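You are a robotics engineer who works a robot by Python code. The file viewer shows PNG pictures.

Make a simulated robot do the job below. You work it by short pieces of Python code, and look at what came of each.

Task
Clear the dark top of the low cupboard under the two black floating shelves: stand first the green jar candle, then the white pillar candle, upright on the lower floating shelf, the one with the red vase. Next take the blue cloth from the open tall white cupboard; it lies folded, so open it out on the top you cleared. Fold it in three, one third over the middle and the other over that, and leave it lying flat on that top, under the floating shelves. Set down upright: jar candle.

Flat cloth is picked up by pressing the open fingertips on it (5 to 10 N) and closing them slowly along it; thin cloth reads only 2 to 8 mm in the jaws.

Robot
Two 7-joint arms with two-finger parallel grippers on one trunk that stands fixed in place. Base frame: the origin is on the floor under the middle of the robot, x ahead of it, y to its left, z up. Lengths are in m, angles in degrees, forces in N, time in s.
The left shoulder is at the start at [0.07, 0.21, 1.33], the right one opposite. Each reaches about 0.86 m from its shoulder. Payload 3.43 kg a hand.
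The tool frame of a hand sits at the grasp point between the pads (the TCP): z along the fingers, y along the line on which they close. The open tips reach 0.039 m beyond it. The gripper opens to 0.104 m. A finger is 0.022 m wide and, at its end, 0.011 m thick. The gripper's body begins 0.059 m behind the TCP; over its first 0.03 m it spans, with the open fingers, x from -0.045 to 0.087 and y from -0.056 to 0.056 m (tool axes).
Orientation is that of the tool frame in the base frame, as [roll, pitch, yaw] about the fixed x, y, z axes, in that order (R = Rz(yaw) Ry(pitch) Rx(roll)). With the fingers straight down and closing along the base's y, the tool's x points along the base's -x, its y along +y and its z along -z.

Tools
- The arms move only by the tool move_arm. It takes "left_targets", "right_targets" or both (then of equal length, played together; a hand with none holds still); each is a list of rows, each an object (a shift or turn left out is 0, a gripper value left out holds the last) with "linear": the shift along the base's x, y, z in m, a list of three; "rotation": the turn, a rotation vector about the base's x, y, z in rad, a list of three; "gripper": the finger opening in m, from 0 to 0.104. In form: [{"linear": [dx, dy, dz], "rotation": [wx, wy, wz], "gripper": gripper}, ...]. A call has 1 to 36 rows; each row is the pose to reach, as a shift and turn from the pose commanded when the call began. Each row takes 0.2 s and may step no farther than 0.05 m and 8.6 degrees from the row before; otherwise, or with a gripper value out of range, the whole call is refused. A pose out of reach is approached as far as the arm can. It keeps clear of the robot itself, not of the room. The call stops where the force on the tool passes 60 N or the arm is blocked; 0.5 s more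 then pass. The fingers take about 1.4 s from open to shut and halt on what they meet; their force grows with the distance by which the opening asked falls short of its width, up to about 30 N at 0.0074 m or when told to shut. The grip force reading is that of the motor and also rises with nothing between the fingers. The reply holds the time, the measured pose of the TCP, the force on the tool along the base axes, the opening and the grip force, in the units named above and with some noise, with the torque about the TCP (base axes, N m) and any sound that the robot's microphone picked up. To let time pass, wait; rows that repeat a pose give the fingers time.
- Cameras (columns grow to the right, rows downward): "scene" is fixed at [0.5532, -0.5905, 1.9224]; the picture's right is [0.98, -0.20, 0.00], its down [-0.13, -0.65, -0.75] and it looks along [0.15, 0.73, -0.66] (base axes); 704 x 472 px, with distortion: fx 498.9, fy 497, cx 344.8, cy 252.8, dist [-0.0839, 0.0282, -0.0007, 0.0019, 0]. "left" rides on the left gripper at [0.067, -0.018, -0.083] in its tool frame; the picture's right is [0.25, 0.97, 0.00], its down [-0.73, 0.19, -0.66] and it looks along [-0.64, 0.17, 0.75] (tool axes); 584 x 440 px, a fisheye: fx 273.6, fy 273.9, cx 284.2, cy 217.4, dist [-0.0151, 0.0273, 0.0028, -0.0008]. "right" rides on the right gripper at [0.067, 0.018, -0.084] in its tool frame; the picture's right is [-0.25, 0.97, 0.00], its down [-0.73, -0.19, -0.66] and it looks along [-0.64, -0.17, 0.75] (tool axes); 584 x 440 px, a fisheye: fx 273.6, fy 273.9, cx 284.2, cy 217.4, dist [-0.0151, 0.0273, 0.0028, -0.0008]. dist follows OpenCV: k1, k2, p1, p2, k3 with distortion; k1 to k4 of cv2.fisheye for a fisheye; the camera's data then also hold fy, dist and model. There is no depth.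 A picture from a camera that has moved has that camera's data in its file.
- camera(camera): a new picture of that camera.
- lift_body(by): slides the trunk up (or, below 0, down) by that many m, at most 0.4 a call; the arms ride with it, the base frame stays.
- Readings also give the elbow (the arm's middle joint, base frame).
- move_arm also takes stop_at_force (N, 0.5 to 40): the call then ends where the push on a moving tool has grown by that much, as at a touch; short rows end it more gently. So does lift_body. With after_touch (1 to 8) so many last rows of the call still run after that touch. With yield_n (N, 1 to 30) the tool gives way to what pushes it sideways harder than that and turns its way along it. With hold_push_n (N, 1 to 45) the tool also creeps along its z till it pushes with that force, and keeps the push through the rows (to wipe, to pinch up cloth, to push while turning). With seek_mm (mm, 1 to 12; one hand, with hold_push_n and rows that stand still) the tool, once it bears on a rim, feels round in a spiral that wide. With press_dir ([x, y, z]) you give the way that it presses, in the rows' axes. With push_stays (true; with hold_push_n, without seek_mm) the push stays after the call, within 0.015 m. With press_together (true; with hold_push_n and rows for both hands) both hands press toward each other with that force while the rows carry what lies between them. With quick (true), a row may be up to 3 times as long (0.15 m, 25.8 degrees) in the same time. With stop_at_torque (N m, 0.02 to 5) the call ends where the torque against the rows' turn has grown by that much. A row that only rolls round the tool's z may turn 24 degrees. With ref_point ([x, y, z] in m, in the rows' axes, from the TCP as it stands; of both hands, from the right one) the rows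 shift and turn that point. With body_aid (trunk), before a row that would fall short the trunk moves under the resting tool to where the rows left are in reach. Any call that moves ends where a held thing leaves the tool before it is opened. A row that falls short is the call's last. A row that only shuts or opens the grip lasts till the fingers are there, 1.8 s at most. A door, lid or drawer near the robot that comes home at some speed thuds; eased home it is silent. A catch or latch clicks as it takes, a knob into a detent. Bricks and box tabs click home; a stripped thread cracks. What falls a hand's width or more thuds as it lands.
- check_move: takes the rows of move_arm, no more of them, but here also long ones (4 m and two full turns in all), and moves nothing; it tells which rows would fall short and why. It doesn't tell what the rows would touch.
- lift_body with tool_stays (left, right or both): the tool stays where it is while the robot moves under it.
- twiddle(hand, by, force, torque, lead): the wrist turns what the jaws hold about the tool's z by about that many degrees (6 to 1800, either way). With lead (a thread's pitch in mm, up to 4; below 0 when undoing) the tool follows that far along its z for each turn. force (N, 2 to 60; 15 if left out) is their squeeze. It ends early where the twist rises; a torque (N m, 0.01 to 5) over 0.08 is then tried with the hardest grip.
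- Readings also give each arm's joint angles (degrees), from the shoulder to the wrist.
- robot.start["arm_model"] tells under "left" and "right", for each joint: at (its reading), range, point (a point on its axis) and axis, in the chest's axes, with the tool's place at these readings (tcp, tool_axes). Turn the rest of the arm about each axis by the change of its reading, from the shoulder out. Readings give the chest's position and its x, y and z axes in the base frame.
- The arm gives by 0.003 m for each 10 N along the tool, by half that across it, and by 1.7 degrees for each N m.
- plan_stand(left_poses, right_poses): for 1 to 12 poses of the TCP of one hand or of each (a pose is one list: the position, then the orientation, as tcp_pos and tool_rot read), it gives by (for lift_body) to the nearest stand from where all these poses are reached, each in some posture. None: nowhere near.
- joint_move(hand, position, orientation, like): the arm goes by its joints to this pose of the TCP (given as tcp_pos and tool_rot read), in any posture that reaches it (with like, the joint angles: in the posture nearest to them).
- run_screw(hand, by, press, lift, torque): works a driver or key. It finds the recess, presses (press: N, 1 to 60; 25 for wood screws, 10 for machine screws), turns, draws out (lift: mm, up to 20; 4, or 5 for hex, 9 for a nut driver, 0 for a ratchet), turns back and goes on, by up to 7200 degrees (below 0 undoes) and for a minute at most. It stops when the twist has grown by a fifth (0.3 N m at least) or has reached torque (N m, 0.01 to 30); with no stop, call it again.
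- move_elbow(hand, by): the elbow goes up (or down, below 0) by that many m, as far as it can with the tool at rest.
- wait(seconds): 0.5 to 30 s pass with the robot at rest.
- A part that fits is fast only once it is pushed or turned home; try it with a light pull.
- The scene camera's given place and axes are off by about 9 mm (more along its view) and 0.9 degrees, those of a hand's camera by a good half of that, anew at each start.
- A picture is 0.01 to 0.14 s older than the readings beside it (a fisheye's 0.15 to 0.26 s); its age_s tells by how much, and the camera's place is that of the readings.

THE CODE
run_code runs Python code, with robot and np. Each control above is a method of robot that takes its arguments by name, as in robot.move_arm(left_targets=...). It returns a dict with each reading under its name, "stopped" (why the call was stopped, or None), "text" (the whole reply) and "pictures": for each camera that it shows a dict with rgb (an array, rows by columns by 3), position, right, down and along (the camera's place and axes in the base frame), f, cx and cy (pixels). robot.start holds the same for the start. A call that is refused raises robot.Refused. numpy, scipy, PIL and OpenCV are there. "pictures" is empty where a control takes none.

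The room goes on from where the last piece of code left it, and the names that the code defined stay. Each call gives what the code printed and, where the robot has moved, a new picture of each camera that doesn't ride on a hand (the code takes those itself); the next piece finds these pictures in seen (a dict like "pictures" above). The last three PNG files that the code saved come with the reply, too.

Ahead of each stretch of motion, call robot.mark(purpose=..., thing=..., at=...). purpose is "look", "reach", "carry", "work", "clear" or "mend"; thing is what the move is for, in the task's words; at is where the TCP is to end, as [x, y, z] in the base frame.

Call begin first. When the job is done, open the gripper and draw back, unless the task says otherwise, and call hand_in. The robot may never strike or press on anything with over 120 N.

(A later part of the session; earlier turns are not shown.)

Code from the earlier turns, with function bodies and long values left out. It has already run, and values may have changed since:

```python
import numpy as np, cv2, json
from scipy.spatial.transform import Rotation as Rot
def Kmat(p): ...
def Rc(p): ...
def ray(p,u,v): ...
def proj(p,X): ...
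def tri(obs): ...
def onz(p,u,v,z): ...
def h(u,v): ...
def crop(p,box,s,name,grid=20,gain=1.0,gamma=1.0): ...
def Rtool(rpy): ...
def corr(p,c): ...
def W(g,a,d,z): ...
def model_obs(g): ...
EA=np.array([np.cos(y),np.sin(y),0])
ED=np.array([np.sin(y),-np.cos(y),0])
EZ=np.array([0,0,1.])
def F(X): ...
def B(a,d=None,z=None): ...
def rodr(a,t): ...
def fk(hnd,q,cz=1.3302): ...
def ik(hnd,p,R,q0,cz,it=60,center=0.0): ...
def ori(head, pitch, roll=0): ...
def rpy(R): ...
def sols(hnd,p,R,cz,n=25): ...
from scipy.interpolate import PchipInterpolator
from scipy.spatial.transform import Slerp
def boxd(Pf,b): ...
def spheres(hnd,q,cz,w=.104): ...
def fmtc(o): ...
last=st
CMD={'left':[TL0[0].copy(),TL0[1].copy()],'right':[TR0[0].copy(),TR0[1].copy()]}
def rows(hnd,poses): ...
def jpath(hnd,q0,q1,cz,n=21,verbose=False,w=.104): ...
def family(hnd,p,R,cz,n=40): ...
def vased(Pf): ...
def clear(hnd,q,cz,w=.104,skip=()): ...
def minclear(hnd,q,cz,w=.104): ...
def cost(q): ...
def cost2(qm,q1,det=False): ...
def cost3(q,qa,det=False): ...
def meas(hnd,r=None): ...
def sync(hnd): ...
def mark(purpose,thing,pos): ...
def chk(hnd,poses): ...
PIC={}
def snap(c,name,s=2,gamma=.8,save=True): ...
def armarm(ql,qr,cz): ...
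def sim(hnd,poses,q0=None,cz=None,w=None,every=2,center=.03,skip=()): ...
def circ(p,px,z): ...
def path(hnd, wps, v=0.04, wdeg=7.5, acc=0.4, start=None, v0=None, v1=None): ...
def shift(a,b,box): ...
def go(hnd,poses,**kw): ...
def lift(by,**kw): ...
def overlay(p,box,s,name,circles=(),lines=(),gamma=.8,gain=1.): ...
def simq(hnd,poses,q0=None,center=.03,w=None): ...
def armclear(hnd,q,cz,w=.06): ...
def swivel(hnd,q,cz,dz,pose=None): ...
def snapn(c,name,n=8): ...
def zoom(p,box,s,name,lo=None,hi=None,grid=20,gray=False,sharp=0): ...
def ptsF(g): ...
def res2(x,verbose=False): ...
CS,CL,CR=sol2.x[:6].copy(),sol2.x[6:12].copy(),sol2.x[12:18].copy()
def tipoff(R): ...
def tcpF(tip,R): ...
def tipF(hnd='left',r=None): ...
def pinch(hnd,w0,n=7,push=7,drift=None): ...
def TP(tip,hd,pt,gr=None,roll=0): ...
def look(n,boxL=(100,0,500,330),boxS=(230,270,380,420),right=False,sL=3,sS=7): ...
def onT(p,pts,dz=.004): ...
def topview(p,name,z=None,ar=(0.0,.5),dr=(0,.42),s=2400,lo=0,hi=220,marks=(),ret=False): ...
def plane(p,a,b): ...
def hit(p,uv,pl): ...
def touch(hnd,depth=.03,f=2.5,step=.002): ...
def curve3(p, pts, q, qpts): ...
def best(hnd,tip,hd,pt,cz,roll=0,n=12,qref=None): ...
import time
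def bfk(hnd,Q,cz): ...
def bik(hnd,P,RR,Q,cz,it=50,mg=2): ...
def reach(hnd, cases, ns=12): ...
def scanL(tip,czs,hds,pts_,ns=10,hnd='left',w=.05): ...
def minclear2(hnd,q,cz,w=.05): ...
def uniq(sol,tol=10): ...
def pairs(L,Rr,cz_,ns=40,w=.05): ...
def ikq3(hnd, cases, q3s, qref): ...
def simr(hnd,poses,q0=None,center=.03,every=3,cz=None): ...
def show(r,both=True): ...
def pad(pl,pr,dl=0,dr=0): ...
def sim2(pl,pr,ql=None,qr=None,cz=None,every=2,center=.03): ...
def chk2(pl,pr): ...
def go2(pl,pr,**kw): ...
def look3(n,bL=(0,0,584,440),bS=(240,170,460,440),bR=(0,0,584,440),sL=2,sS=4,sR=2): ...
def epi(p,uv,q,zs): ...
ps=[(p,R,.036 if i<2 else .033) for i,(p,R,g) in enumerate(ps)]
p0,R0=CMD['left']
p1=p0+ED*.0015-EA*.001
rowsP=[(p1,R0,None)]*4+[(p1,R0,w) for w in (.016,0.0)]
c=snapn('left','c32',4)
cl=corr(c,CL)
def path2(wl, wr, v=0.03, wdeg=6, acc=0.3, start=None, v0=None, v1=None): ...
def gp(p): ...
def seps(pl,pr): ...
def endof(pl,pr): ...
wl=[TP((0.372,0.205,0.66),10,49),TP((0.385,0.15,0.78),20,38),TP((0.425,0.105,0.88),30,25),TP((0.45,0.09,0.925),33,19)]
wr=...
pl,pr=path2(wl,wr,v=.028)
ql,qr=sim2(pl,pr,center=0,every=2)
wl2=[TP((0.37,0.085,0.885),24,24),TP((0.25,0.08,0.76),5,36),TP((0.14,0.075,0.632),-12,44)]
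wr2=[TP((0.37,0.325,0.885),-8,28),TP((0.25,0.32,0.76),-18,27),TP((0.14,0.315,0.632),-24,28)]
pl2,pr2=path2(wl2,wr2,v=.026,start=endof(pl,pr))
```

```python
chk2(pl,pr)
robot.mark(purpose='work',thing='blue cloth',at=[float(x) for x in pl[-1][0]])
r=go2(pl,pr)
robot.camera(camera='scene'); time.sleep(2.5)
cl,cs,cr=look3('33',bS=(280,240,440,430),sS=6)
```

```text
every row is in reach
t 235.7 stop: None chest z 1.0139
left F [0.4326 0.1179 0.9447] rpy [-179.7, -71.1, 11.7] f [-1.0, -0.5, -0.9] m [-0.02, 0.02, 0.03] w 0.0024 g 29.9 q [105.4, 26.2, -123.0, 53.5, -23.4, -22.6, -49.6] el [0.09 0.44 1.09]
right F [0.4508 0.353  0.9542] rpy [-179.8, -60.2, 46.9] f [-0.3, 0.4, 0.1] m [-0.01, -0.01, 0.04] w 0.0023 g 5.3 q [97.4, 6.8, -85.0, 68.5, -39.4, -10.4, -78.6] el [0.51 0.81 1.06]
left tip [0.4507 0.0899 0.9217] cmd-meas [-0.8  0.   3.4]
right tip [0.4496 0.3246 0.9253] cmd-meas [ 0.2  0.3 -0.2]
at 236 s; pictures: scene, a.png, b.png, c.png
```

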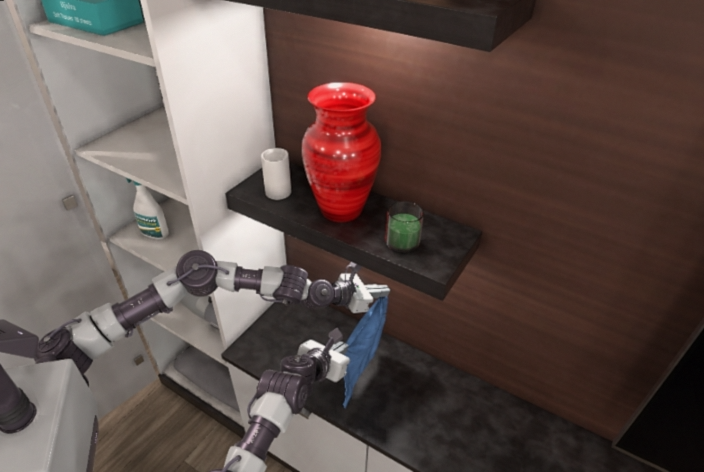

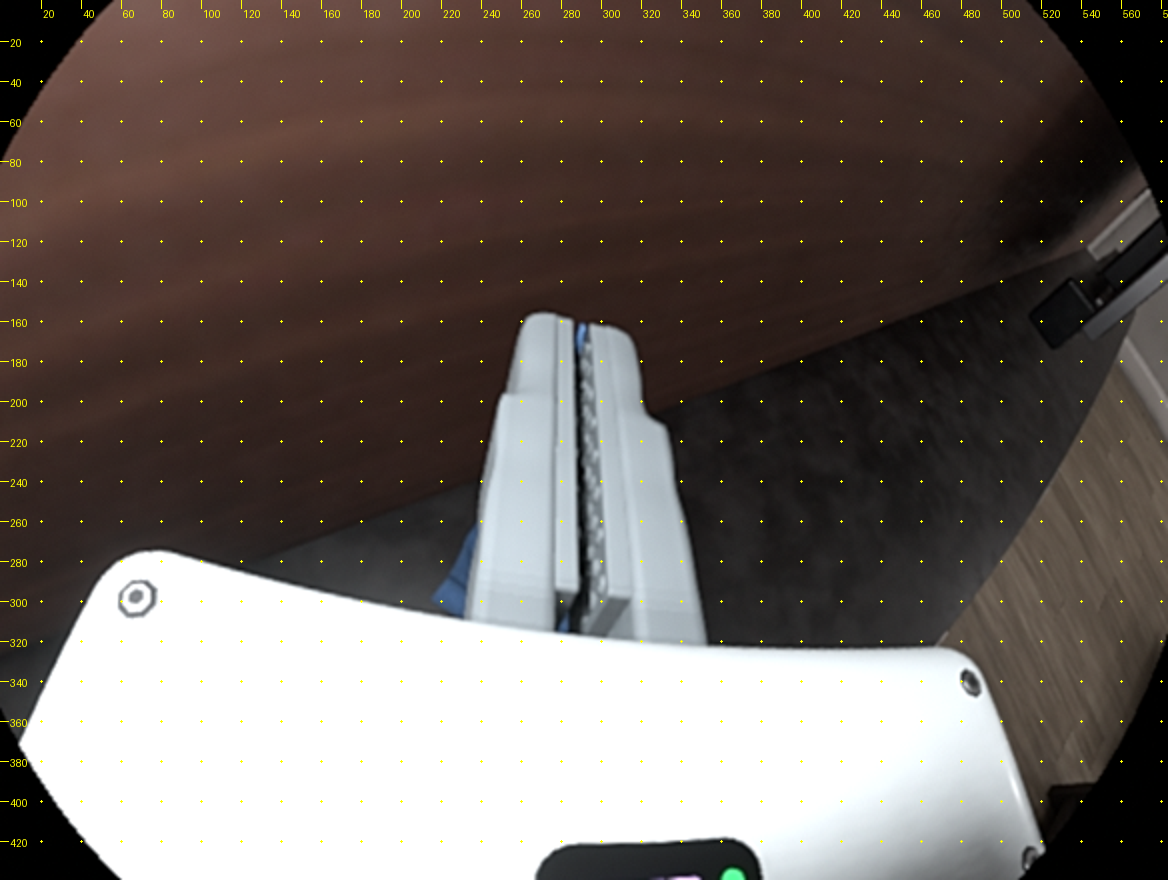

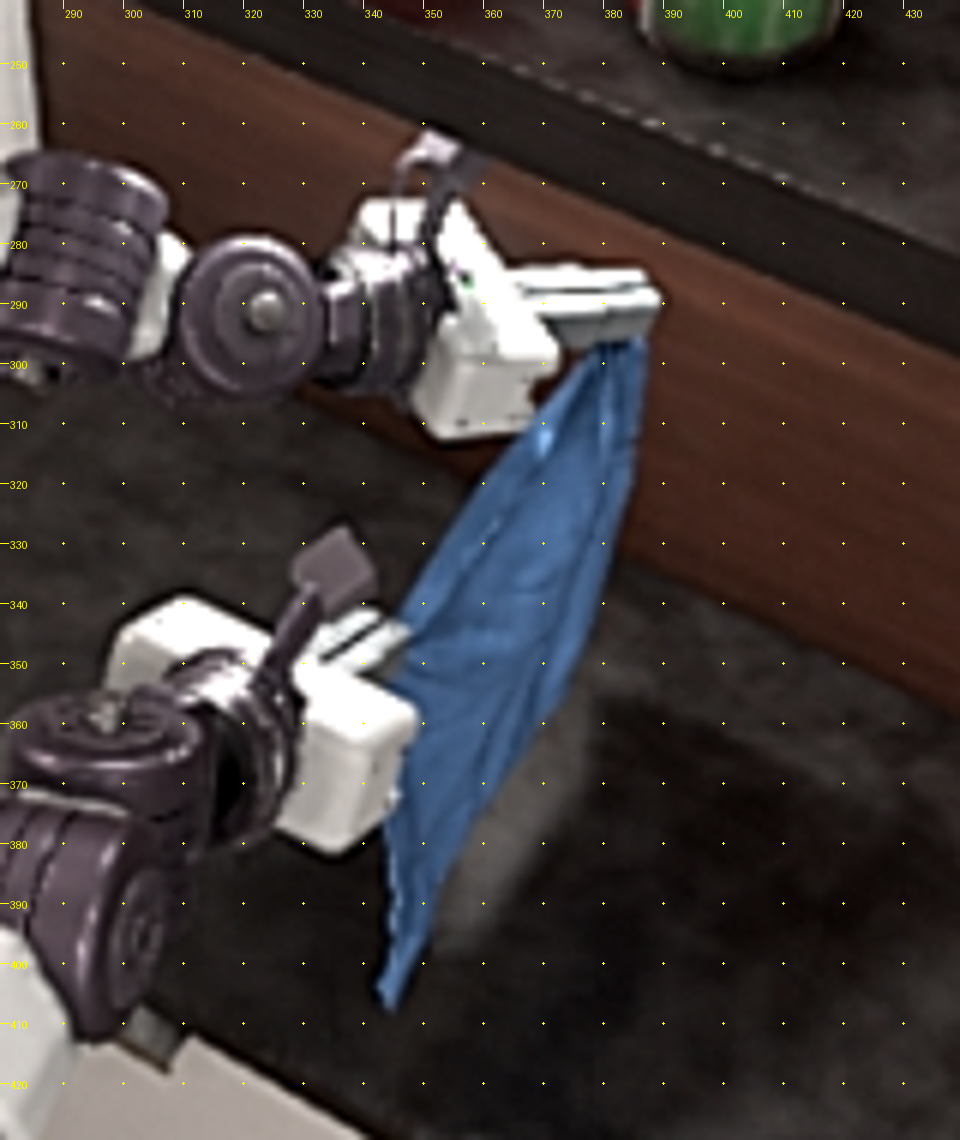

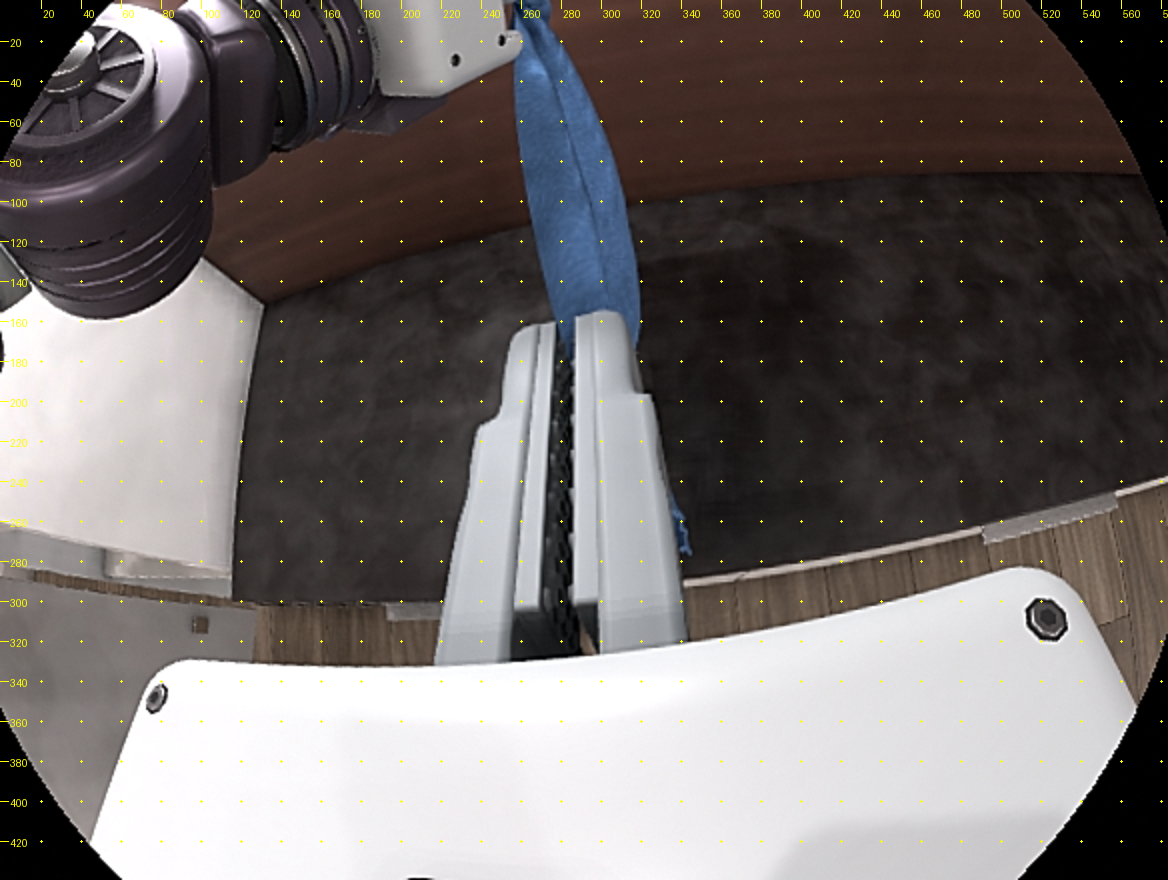

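```python
X,res=tri([(cs,344.3,408),(cr,344,276)]); print('near low',F(X),res)
for e in epi(cl,(216,300),cs,[.63,.65,.67,.69,.72,.75,.78]): print(e, proj(cr,B(*e[1],e[0]))[0].round(0))
for z in(.66,.68): print(z,[F(onz(cs,u,v,z))[:2].round(3).tolist() for u,v in[(372,358),(377,347),(360,375)]])
zoom(PIC['c33'],(190,230,270,330),10,'a.png',lo=0,hi=160,sharp=.6,grid=10)
zoom(PIC['sc33'],(335,290,395,415),10,'b.png',lo=20,hi=170,sharp=1,grid=10)
```

```text
near low [0.4718 0.3561 0.7104] [array([-0.1, -0. ]), array([ 0.1, -0.1])]
(0.63, array([0.419, 0.082]), array([377., 351.])) [294. 137.]
(0.65, array([0.417, 0.085]), array([376., 347.])) [291. 132.]
(0.67, array([0.416, 0.089]), array([375., 344.])) [288. 128.]
(0.69, array([0.414, 0.093]), array([374., 341.])) [284. 123.]
(0.72, array([0.411, 0.098]), array([373., 335.])) [279. 115.]
(0.75, array([0.409, 0.104]), array([372., 330.])) [273. 106.]
(0.78, array([0.406, 0.109]), array([371., 324.])) [266.  95.]
0.66 [[0.432, 0.135], [0.423, 0.089], [0.434, 0.209]]
0.68 [[0.439, 0.148], [0.43, 0.103], [0.441, 0.221]]
at 236 s; pictures: a.png, b.png
```

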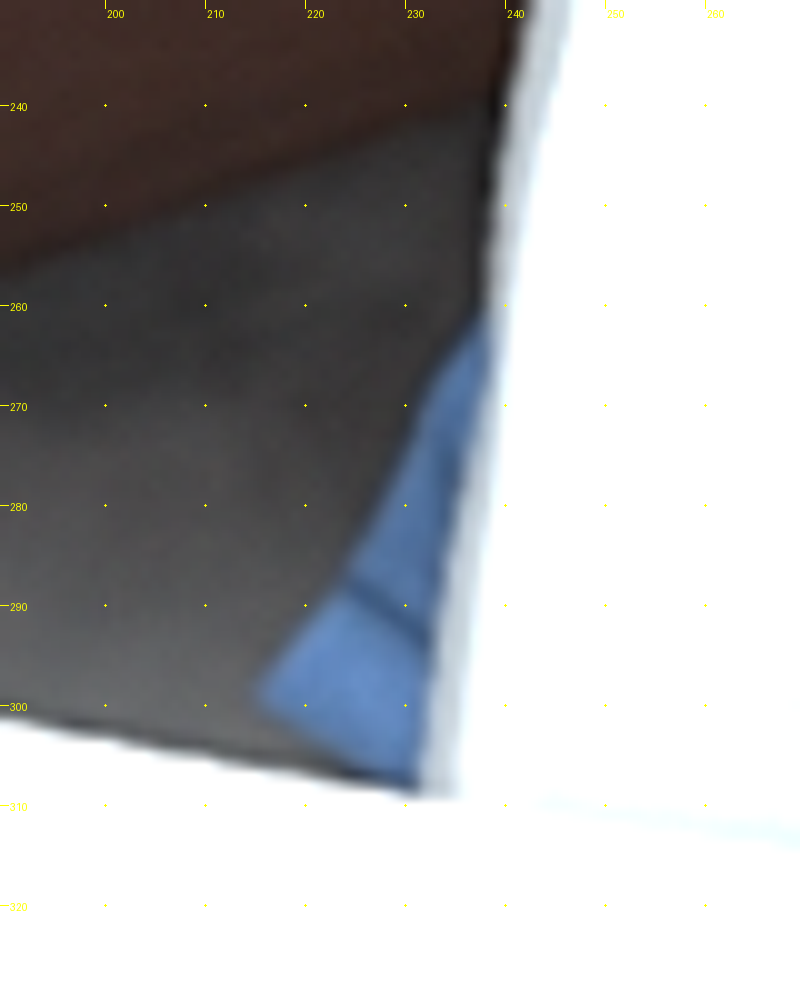

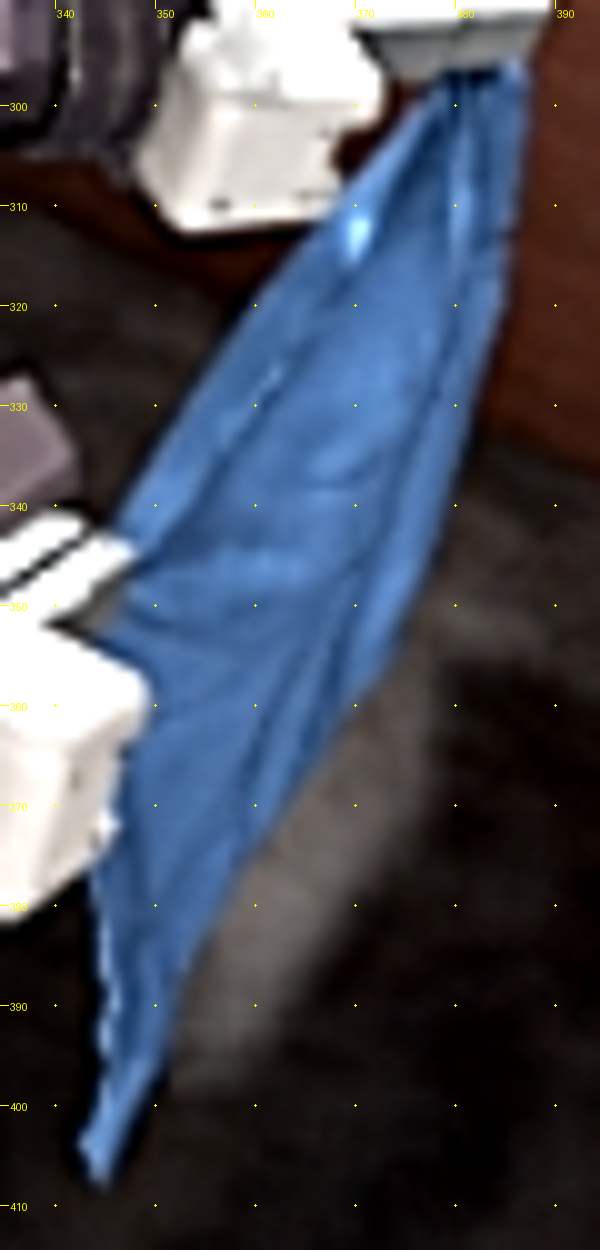

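```python
for h_ in CMD: CMD[h_][0]=meas(h_)[0]
wl2=[TP((0.44,0.085,0.878),31,21),TP((0.375,0.08,0.848),24,25),TP((0.255,0.077,0.74),5,36),TP((0.14,0.075,0.632),-12,44)]
wr2=[TP((0.44,0.322,0.878),-3,29),TP((0.375,0.32,0.848),-8,28),TP((0.255,0.318,0.74),-18,27),TP((0.14,0.316,0.633),-24,28)]
pl2,pr2=path2(wl2,wr2,v=.024); print(len(pl2),seps(pl2,pr2)); sim2(pl2,pr2,center=0,every=0); chk2(pl2,pr2)
robot.mark(purpose='work',thing='blue cloth',at=[float(x) for x in pl2[-1][0]])
r=go2(pl2,pr2)
cl,cs,cr=look3('34',bS=(230,280,400,430),sS=7)
```

```text
21 [0.235 0.235 0.237 0.238 0.239 0.24  0.241 0.241 0.242 0.242 0.242 0.242 0.242 0.243 0.243 0.243 0.243 0.243 0.243 0.243 0.243]
worst clrL clrR arms eL eR [18. 44. 41.  0.  0.]
every row is in reach
t 241.6 stop: None chest z 1.0168
left F [0.1419 0.0945 0.6683] rpy [-179.8, -46.0, 56.7] f [0.4, -0.3, 0.4] m [-0.03, 0.01, -0.03] w 0.0024 g 29.7 q [82.1, 39.0, -112.1, 48.6, -48.8, -30.9, -22.4] el [0.01 0.41 0.97]
right F [0.1517 0.3448 0.66  ] rpy [-179.5, -62.4, 68.2] f [0.8, 0.8, 0.0] m [0.02, -0.03, -0.02] w 0.0023 g 5.6 q [63.8, -17.8, -104.9, 56.1, -5.9, -12.5, -102.8] el [0.36 0.75 0.87]
left tip [0.1375 0.0746 0.6333] cmd-meas [ 2.4  0.4 -1.3]
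right tip [0.1397 0.3179 0.6322] cmd-meas [ 0.2 -2.1  1. ]
at 242 s; pictures: scene, a.png, b.png, c.png
```

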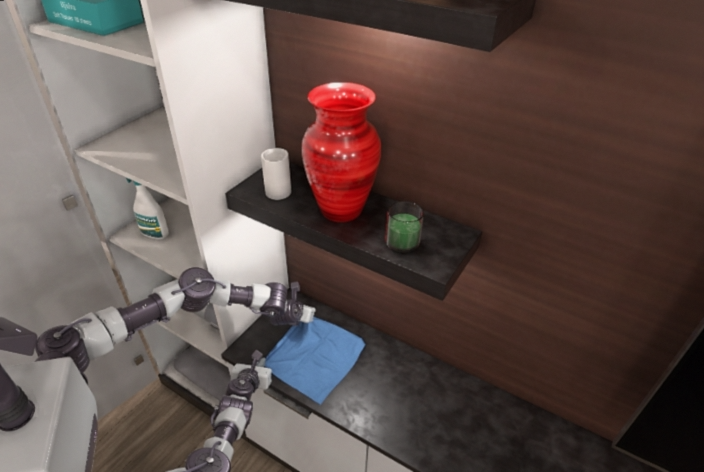

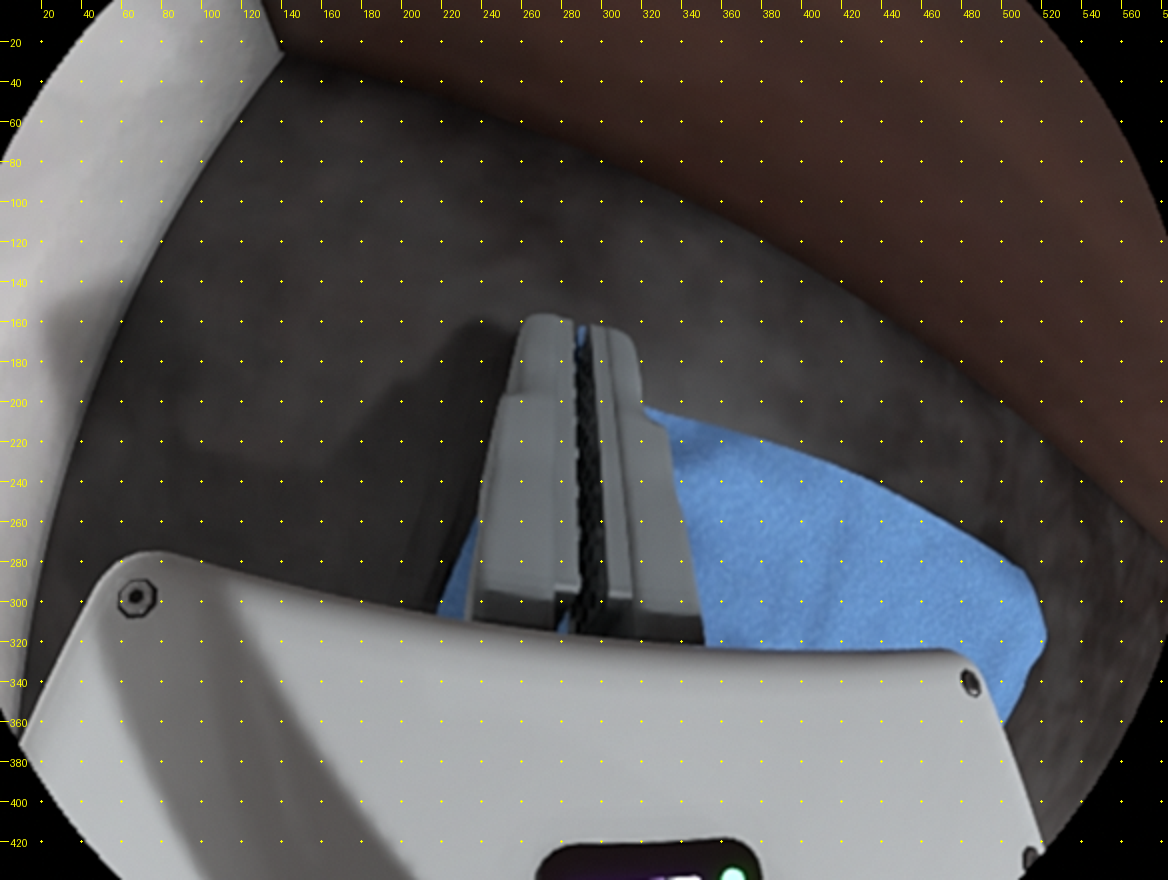

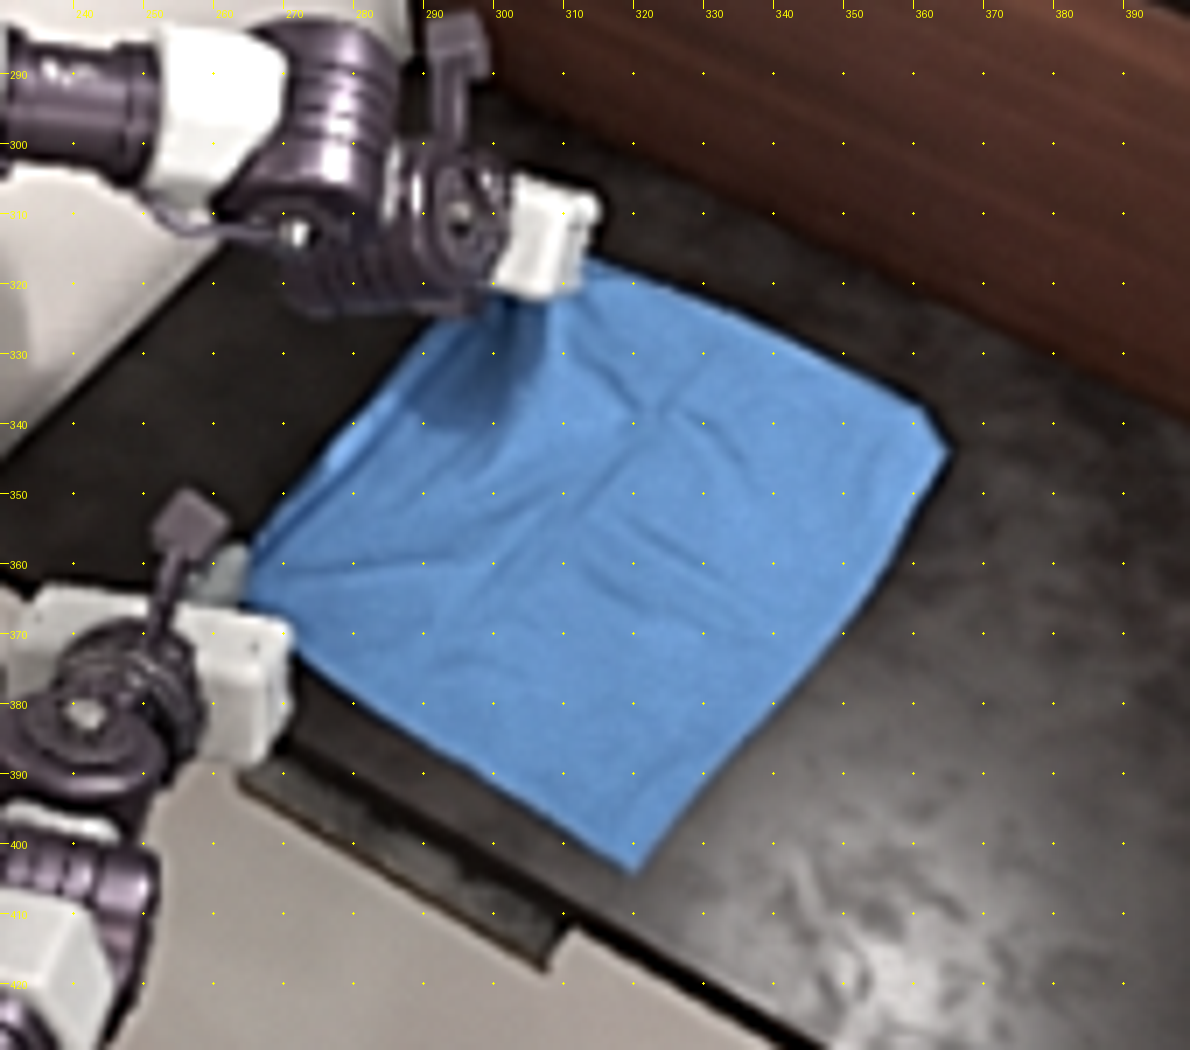

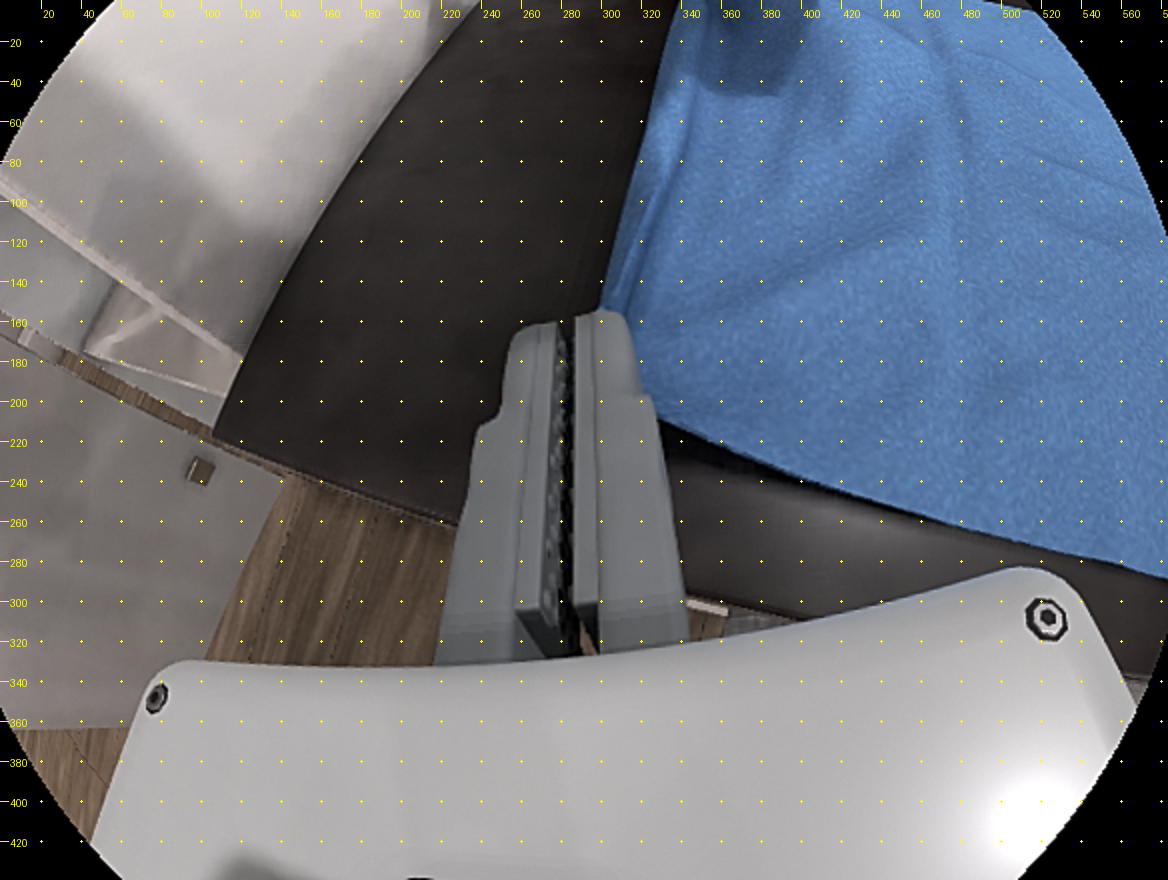

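```python
s=snapn('scene','sc34',10); cs=corr(s,CS)
topview(cs,'a.png',ar=(.08,.46),dr=(.02,.38),s=3000)
topview(cr,'b.png',ar=(.08,.3),dr=(.06,.38),s=3600)
zoom(PIC['r34'],(260,0,400,220),6,'c.png',lo=0,hi=200,sharp=1)
print(onT(cs,[(320,404.5),(365.5,344),(361,337),(313,316),(275,345),(272,373),(353,364)],.002))
print(onT(cl,[(321,202),(510,283),(523,316),(420,232)],.003))
```

```text
[[0.378 0.341]
 [0.373 0.074]
 [0.345 0.057]
 [0.158 0.068]
 [0.127 0.24 ]
 [0.189 0.332]
 [0.381 0.164]]
[[0.163 0.075]
 [0.362 0.067]
 [0.406 0.09 ]
 [0.236 0.065]]
at 242 s; pictures: a.png, b.png, c.png
```

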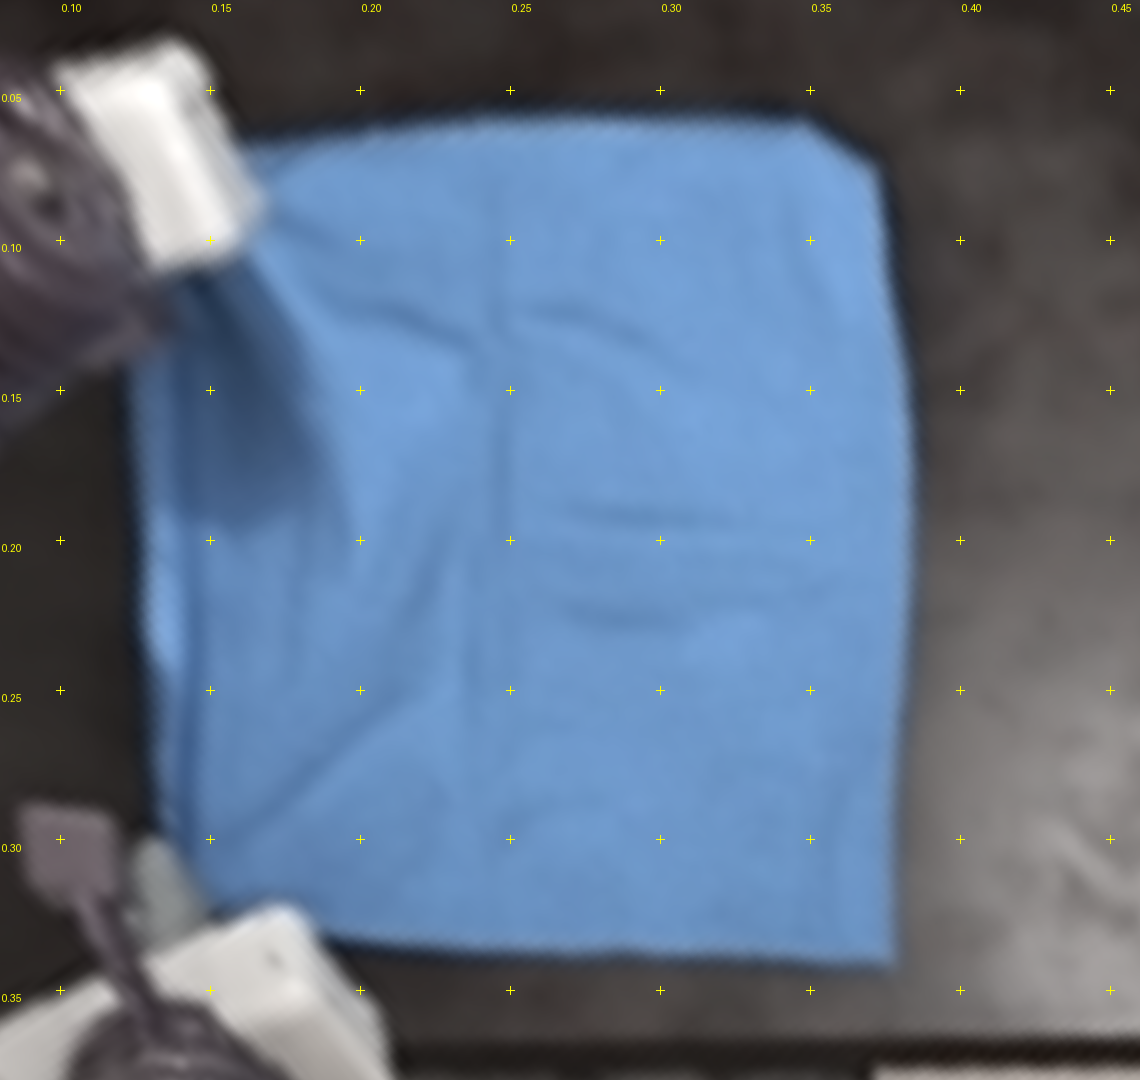

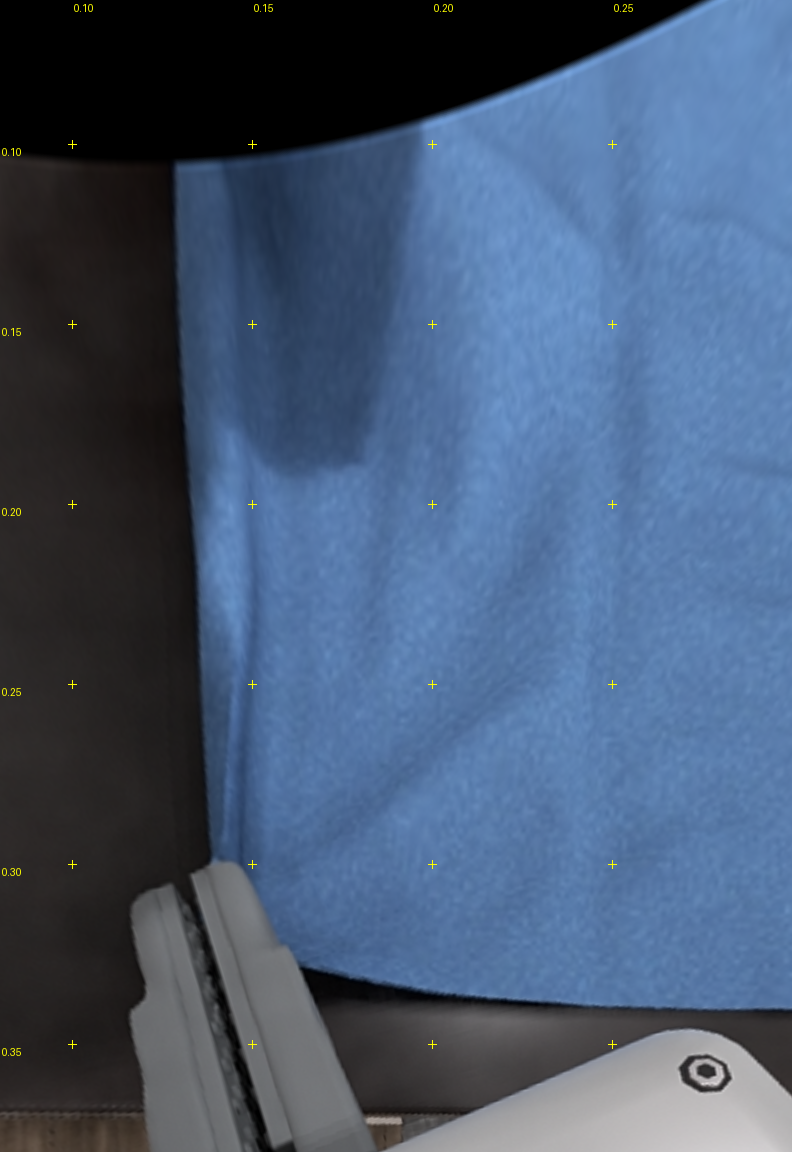

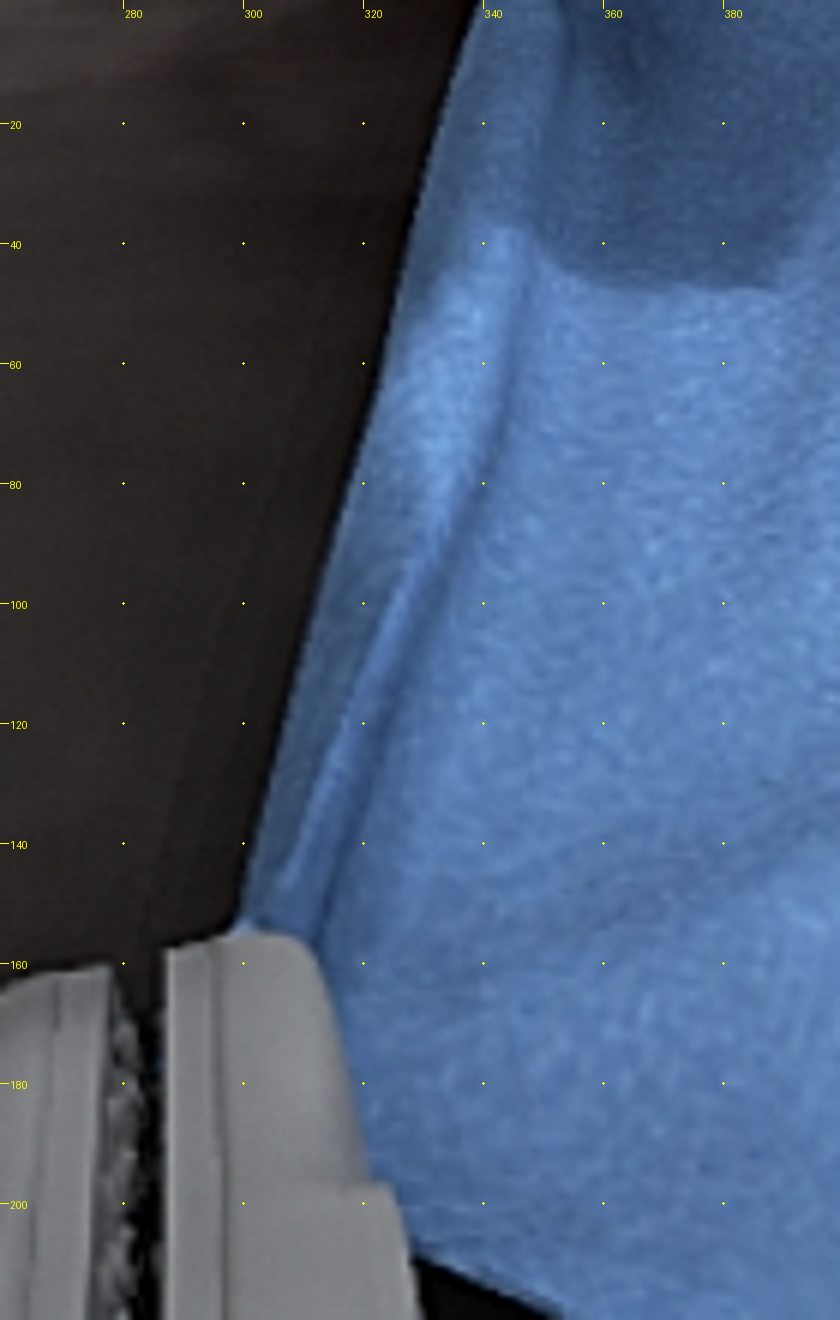

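```python
for h_ in CMD: CMD[h_][0]=meas(h_)[0]
pl,pr=path2([TP((0.142,0.0735,0.6225),-12,44)],[TP((0.144,0.3185,0.626),-24,28)],v=.006)
S=endof(pl,pr)
ws=[.008,.014,.020,.026,.032,.036]
ol=[(S['left'][0],S['left'][1],None)]*3+[(S['left'][0]-EA*(.021*w/.036)-ED*(.003*w/.036),S['left'][1],w) for w in ws]
orr=[(S['right'][0],S['right'][1],None)]*3+[(S['right'][0]-EA*(.023*w/.036)+ED*(.006*w/.036),S['right'][1],w) for w in ws]
sim2(pl+ol,pr+orr,center=0,every=0)
robot.mark(purpose='work',thing='blue cloth',at=[float(x) for x in ol[-1][0]])
r=go2(pl,pr)
r=go2(ol,orr,hold_push_n=3,press_dir=[0,0,-1])
cl,cs,cr=look3('35',bL=(150,100,450,330),bS=(230,280,400,430),bR=(180,0,460,280),sL=3,sS=7,sR=4)
```

```text
worst clrL clrR arms eL eR [ 8. 38. 56.  0.  0.]
t 243.1 stop: None chest z 1.0168
left F [0.1484 0.0943 0.6566] rpy [-179.8, -46.0, 56.7] f [-0.7, 0.4, 0.8] m [-0.01, 0.01, -0.04] w 0.0024 g 30.1 q [80.5, 37.1, -112.0, 45.3, -47.4, -30.0, -23.1] el [0.03 0.42 0.95]
right F [0.1572 0.3418 0.6552] rpy [-179.5, -62.4, 68.3] f [-0.3, 0.8, 0.2] m [0.02, 0.02, -0.02] w 0.0023 g 5.8 q [63.5, -17.9, -105.1, 54.3, -5.5, -10.9, -103.2] el [0.36 0.75 0.86]
left tip [0.1441 0.0743 0.6216] cmd-meas [-2.2 -0.8  0.9]
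right tip [0.1451 0.3149 0.6274] cmd-meas [-1.3  3.4 -1.2]
t 245.4 stop: None chest z 1.018
left F [0.1268 0.0904 0.6563] rpy [179.9, -46.3, 56.8] f [0.9, 0.0, 3.4] m [0.04, -0.11, 0.04] w 0.0358 g 0.0 q [80.5, 40.4, -112.4, 48.5, -45.9, -30.5, -23.5] el [0.   0.41 0.96]
right F [0.1331 0.349  0.6523] rpy [179.7, -62.5, 69.1] f [1.3, -1.0, 4.9] m [0.03, -0.13, -0.03] w 0.0362 g 0.5 q [62.2, -19.3, -105.9, 55.3, -4.5, -13.4, -103.8] el [0.35 0.75 0.86]
left tip [0.1226 0.0702 0.6214] cmd-meas [0. 0. 0.]
right tip [0.1211 0.322  0.6245] cmd-meas [0. 0. 0.]
at 245 s; pictures: scene, a.png, b.png, c.png
```

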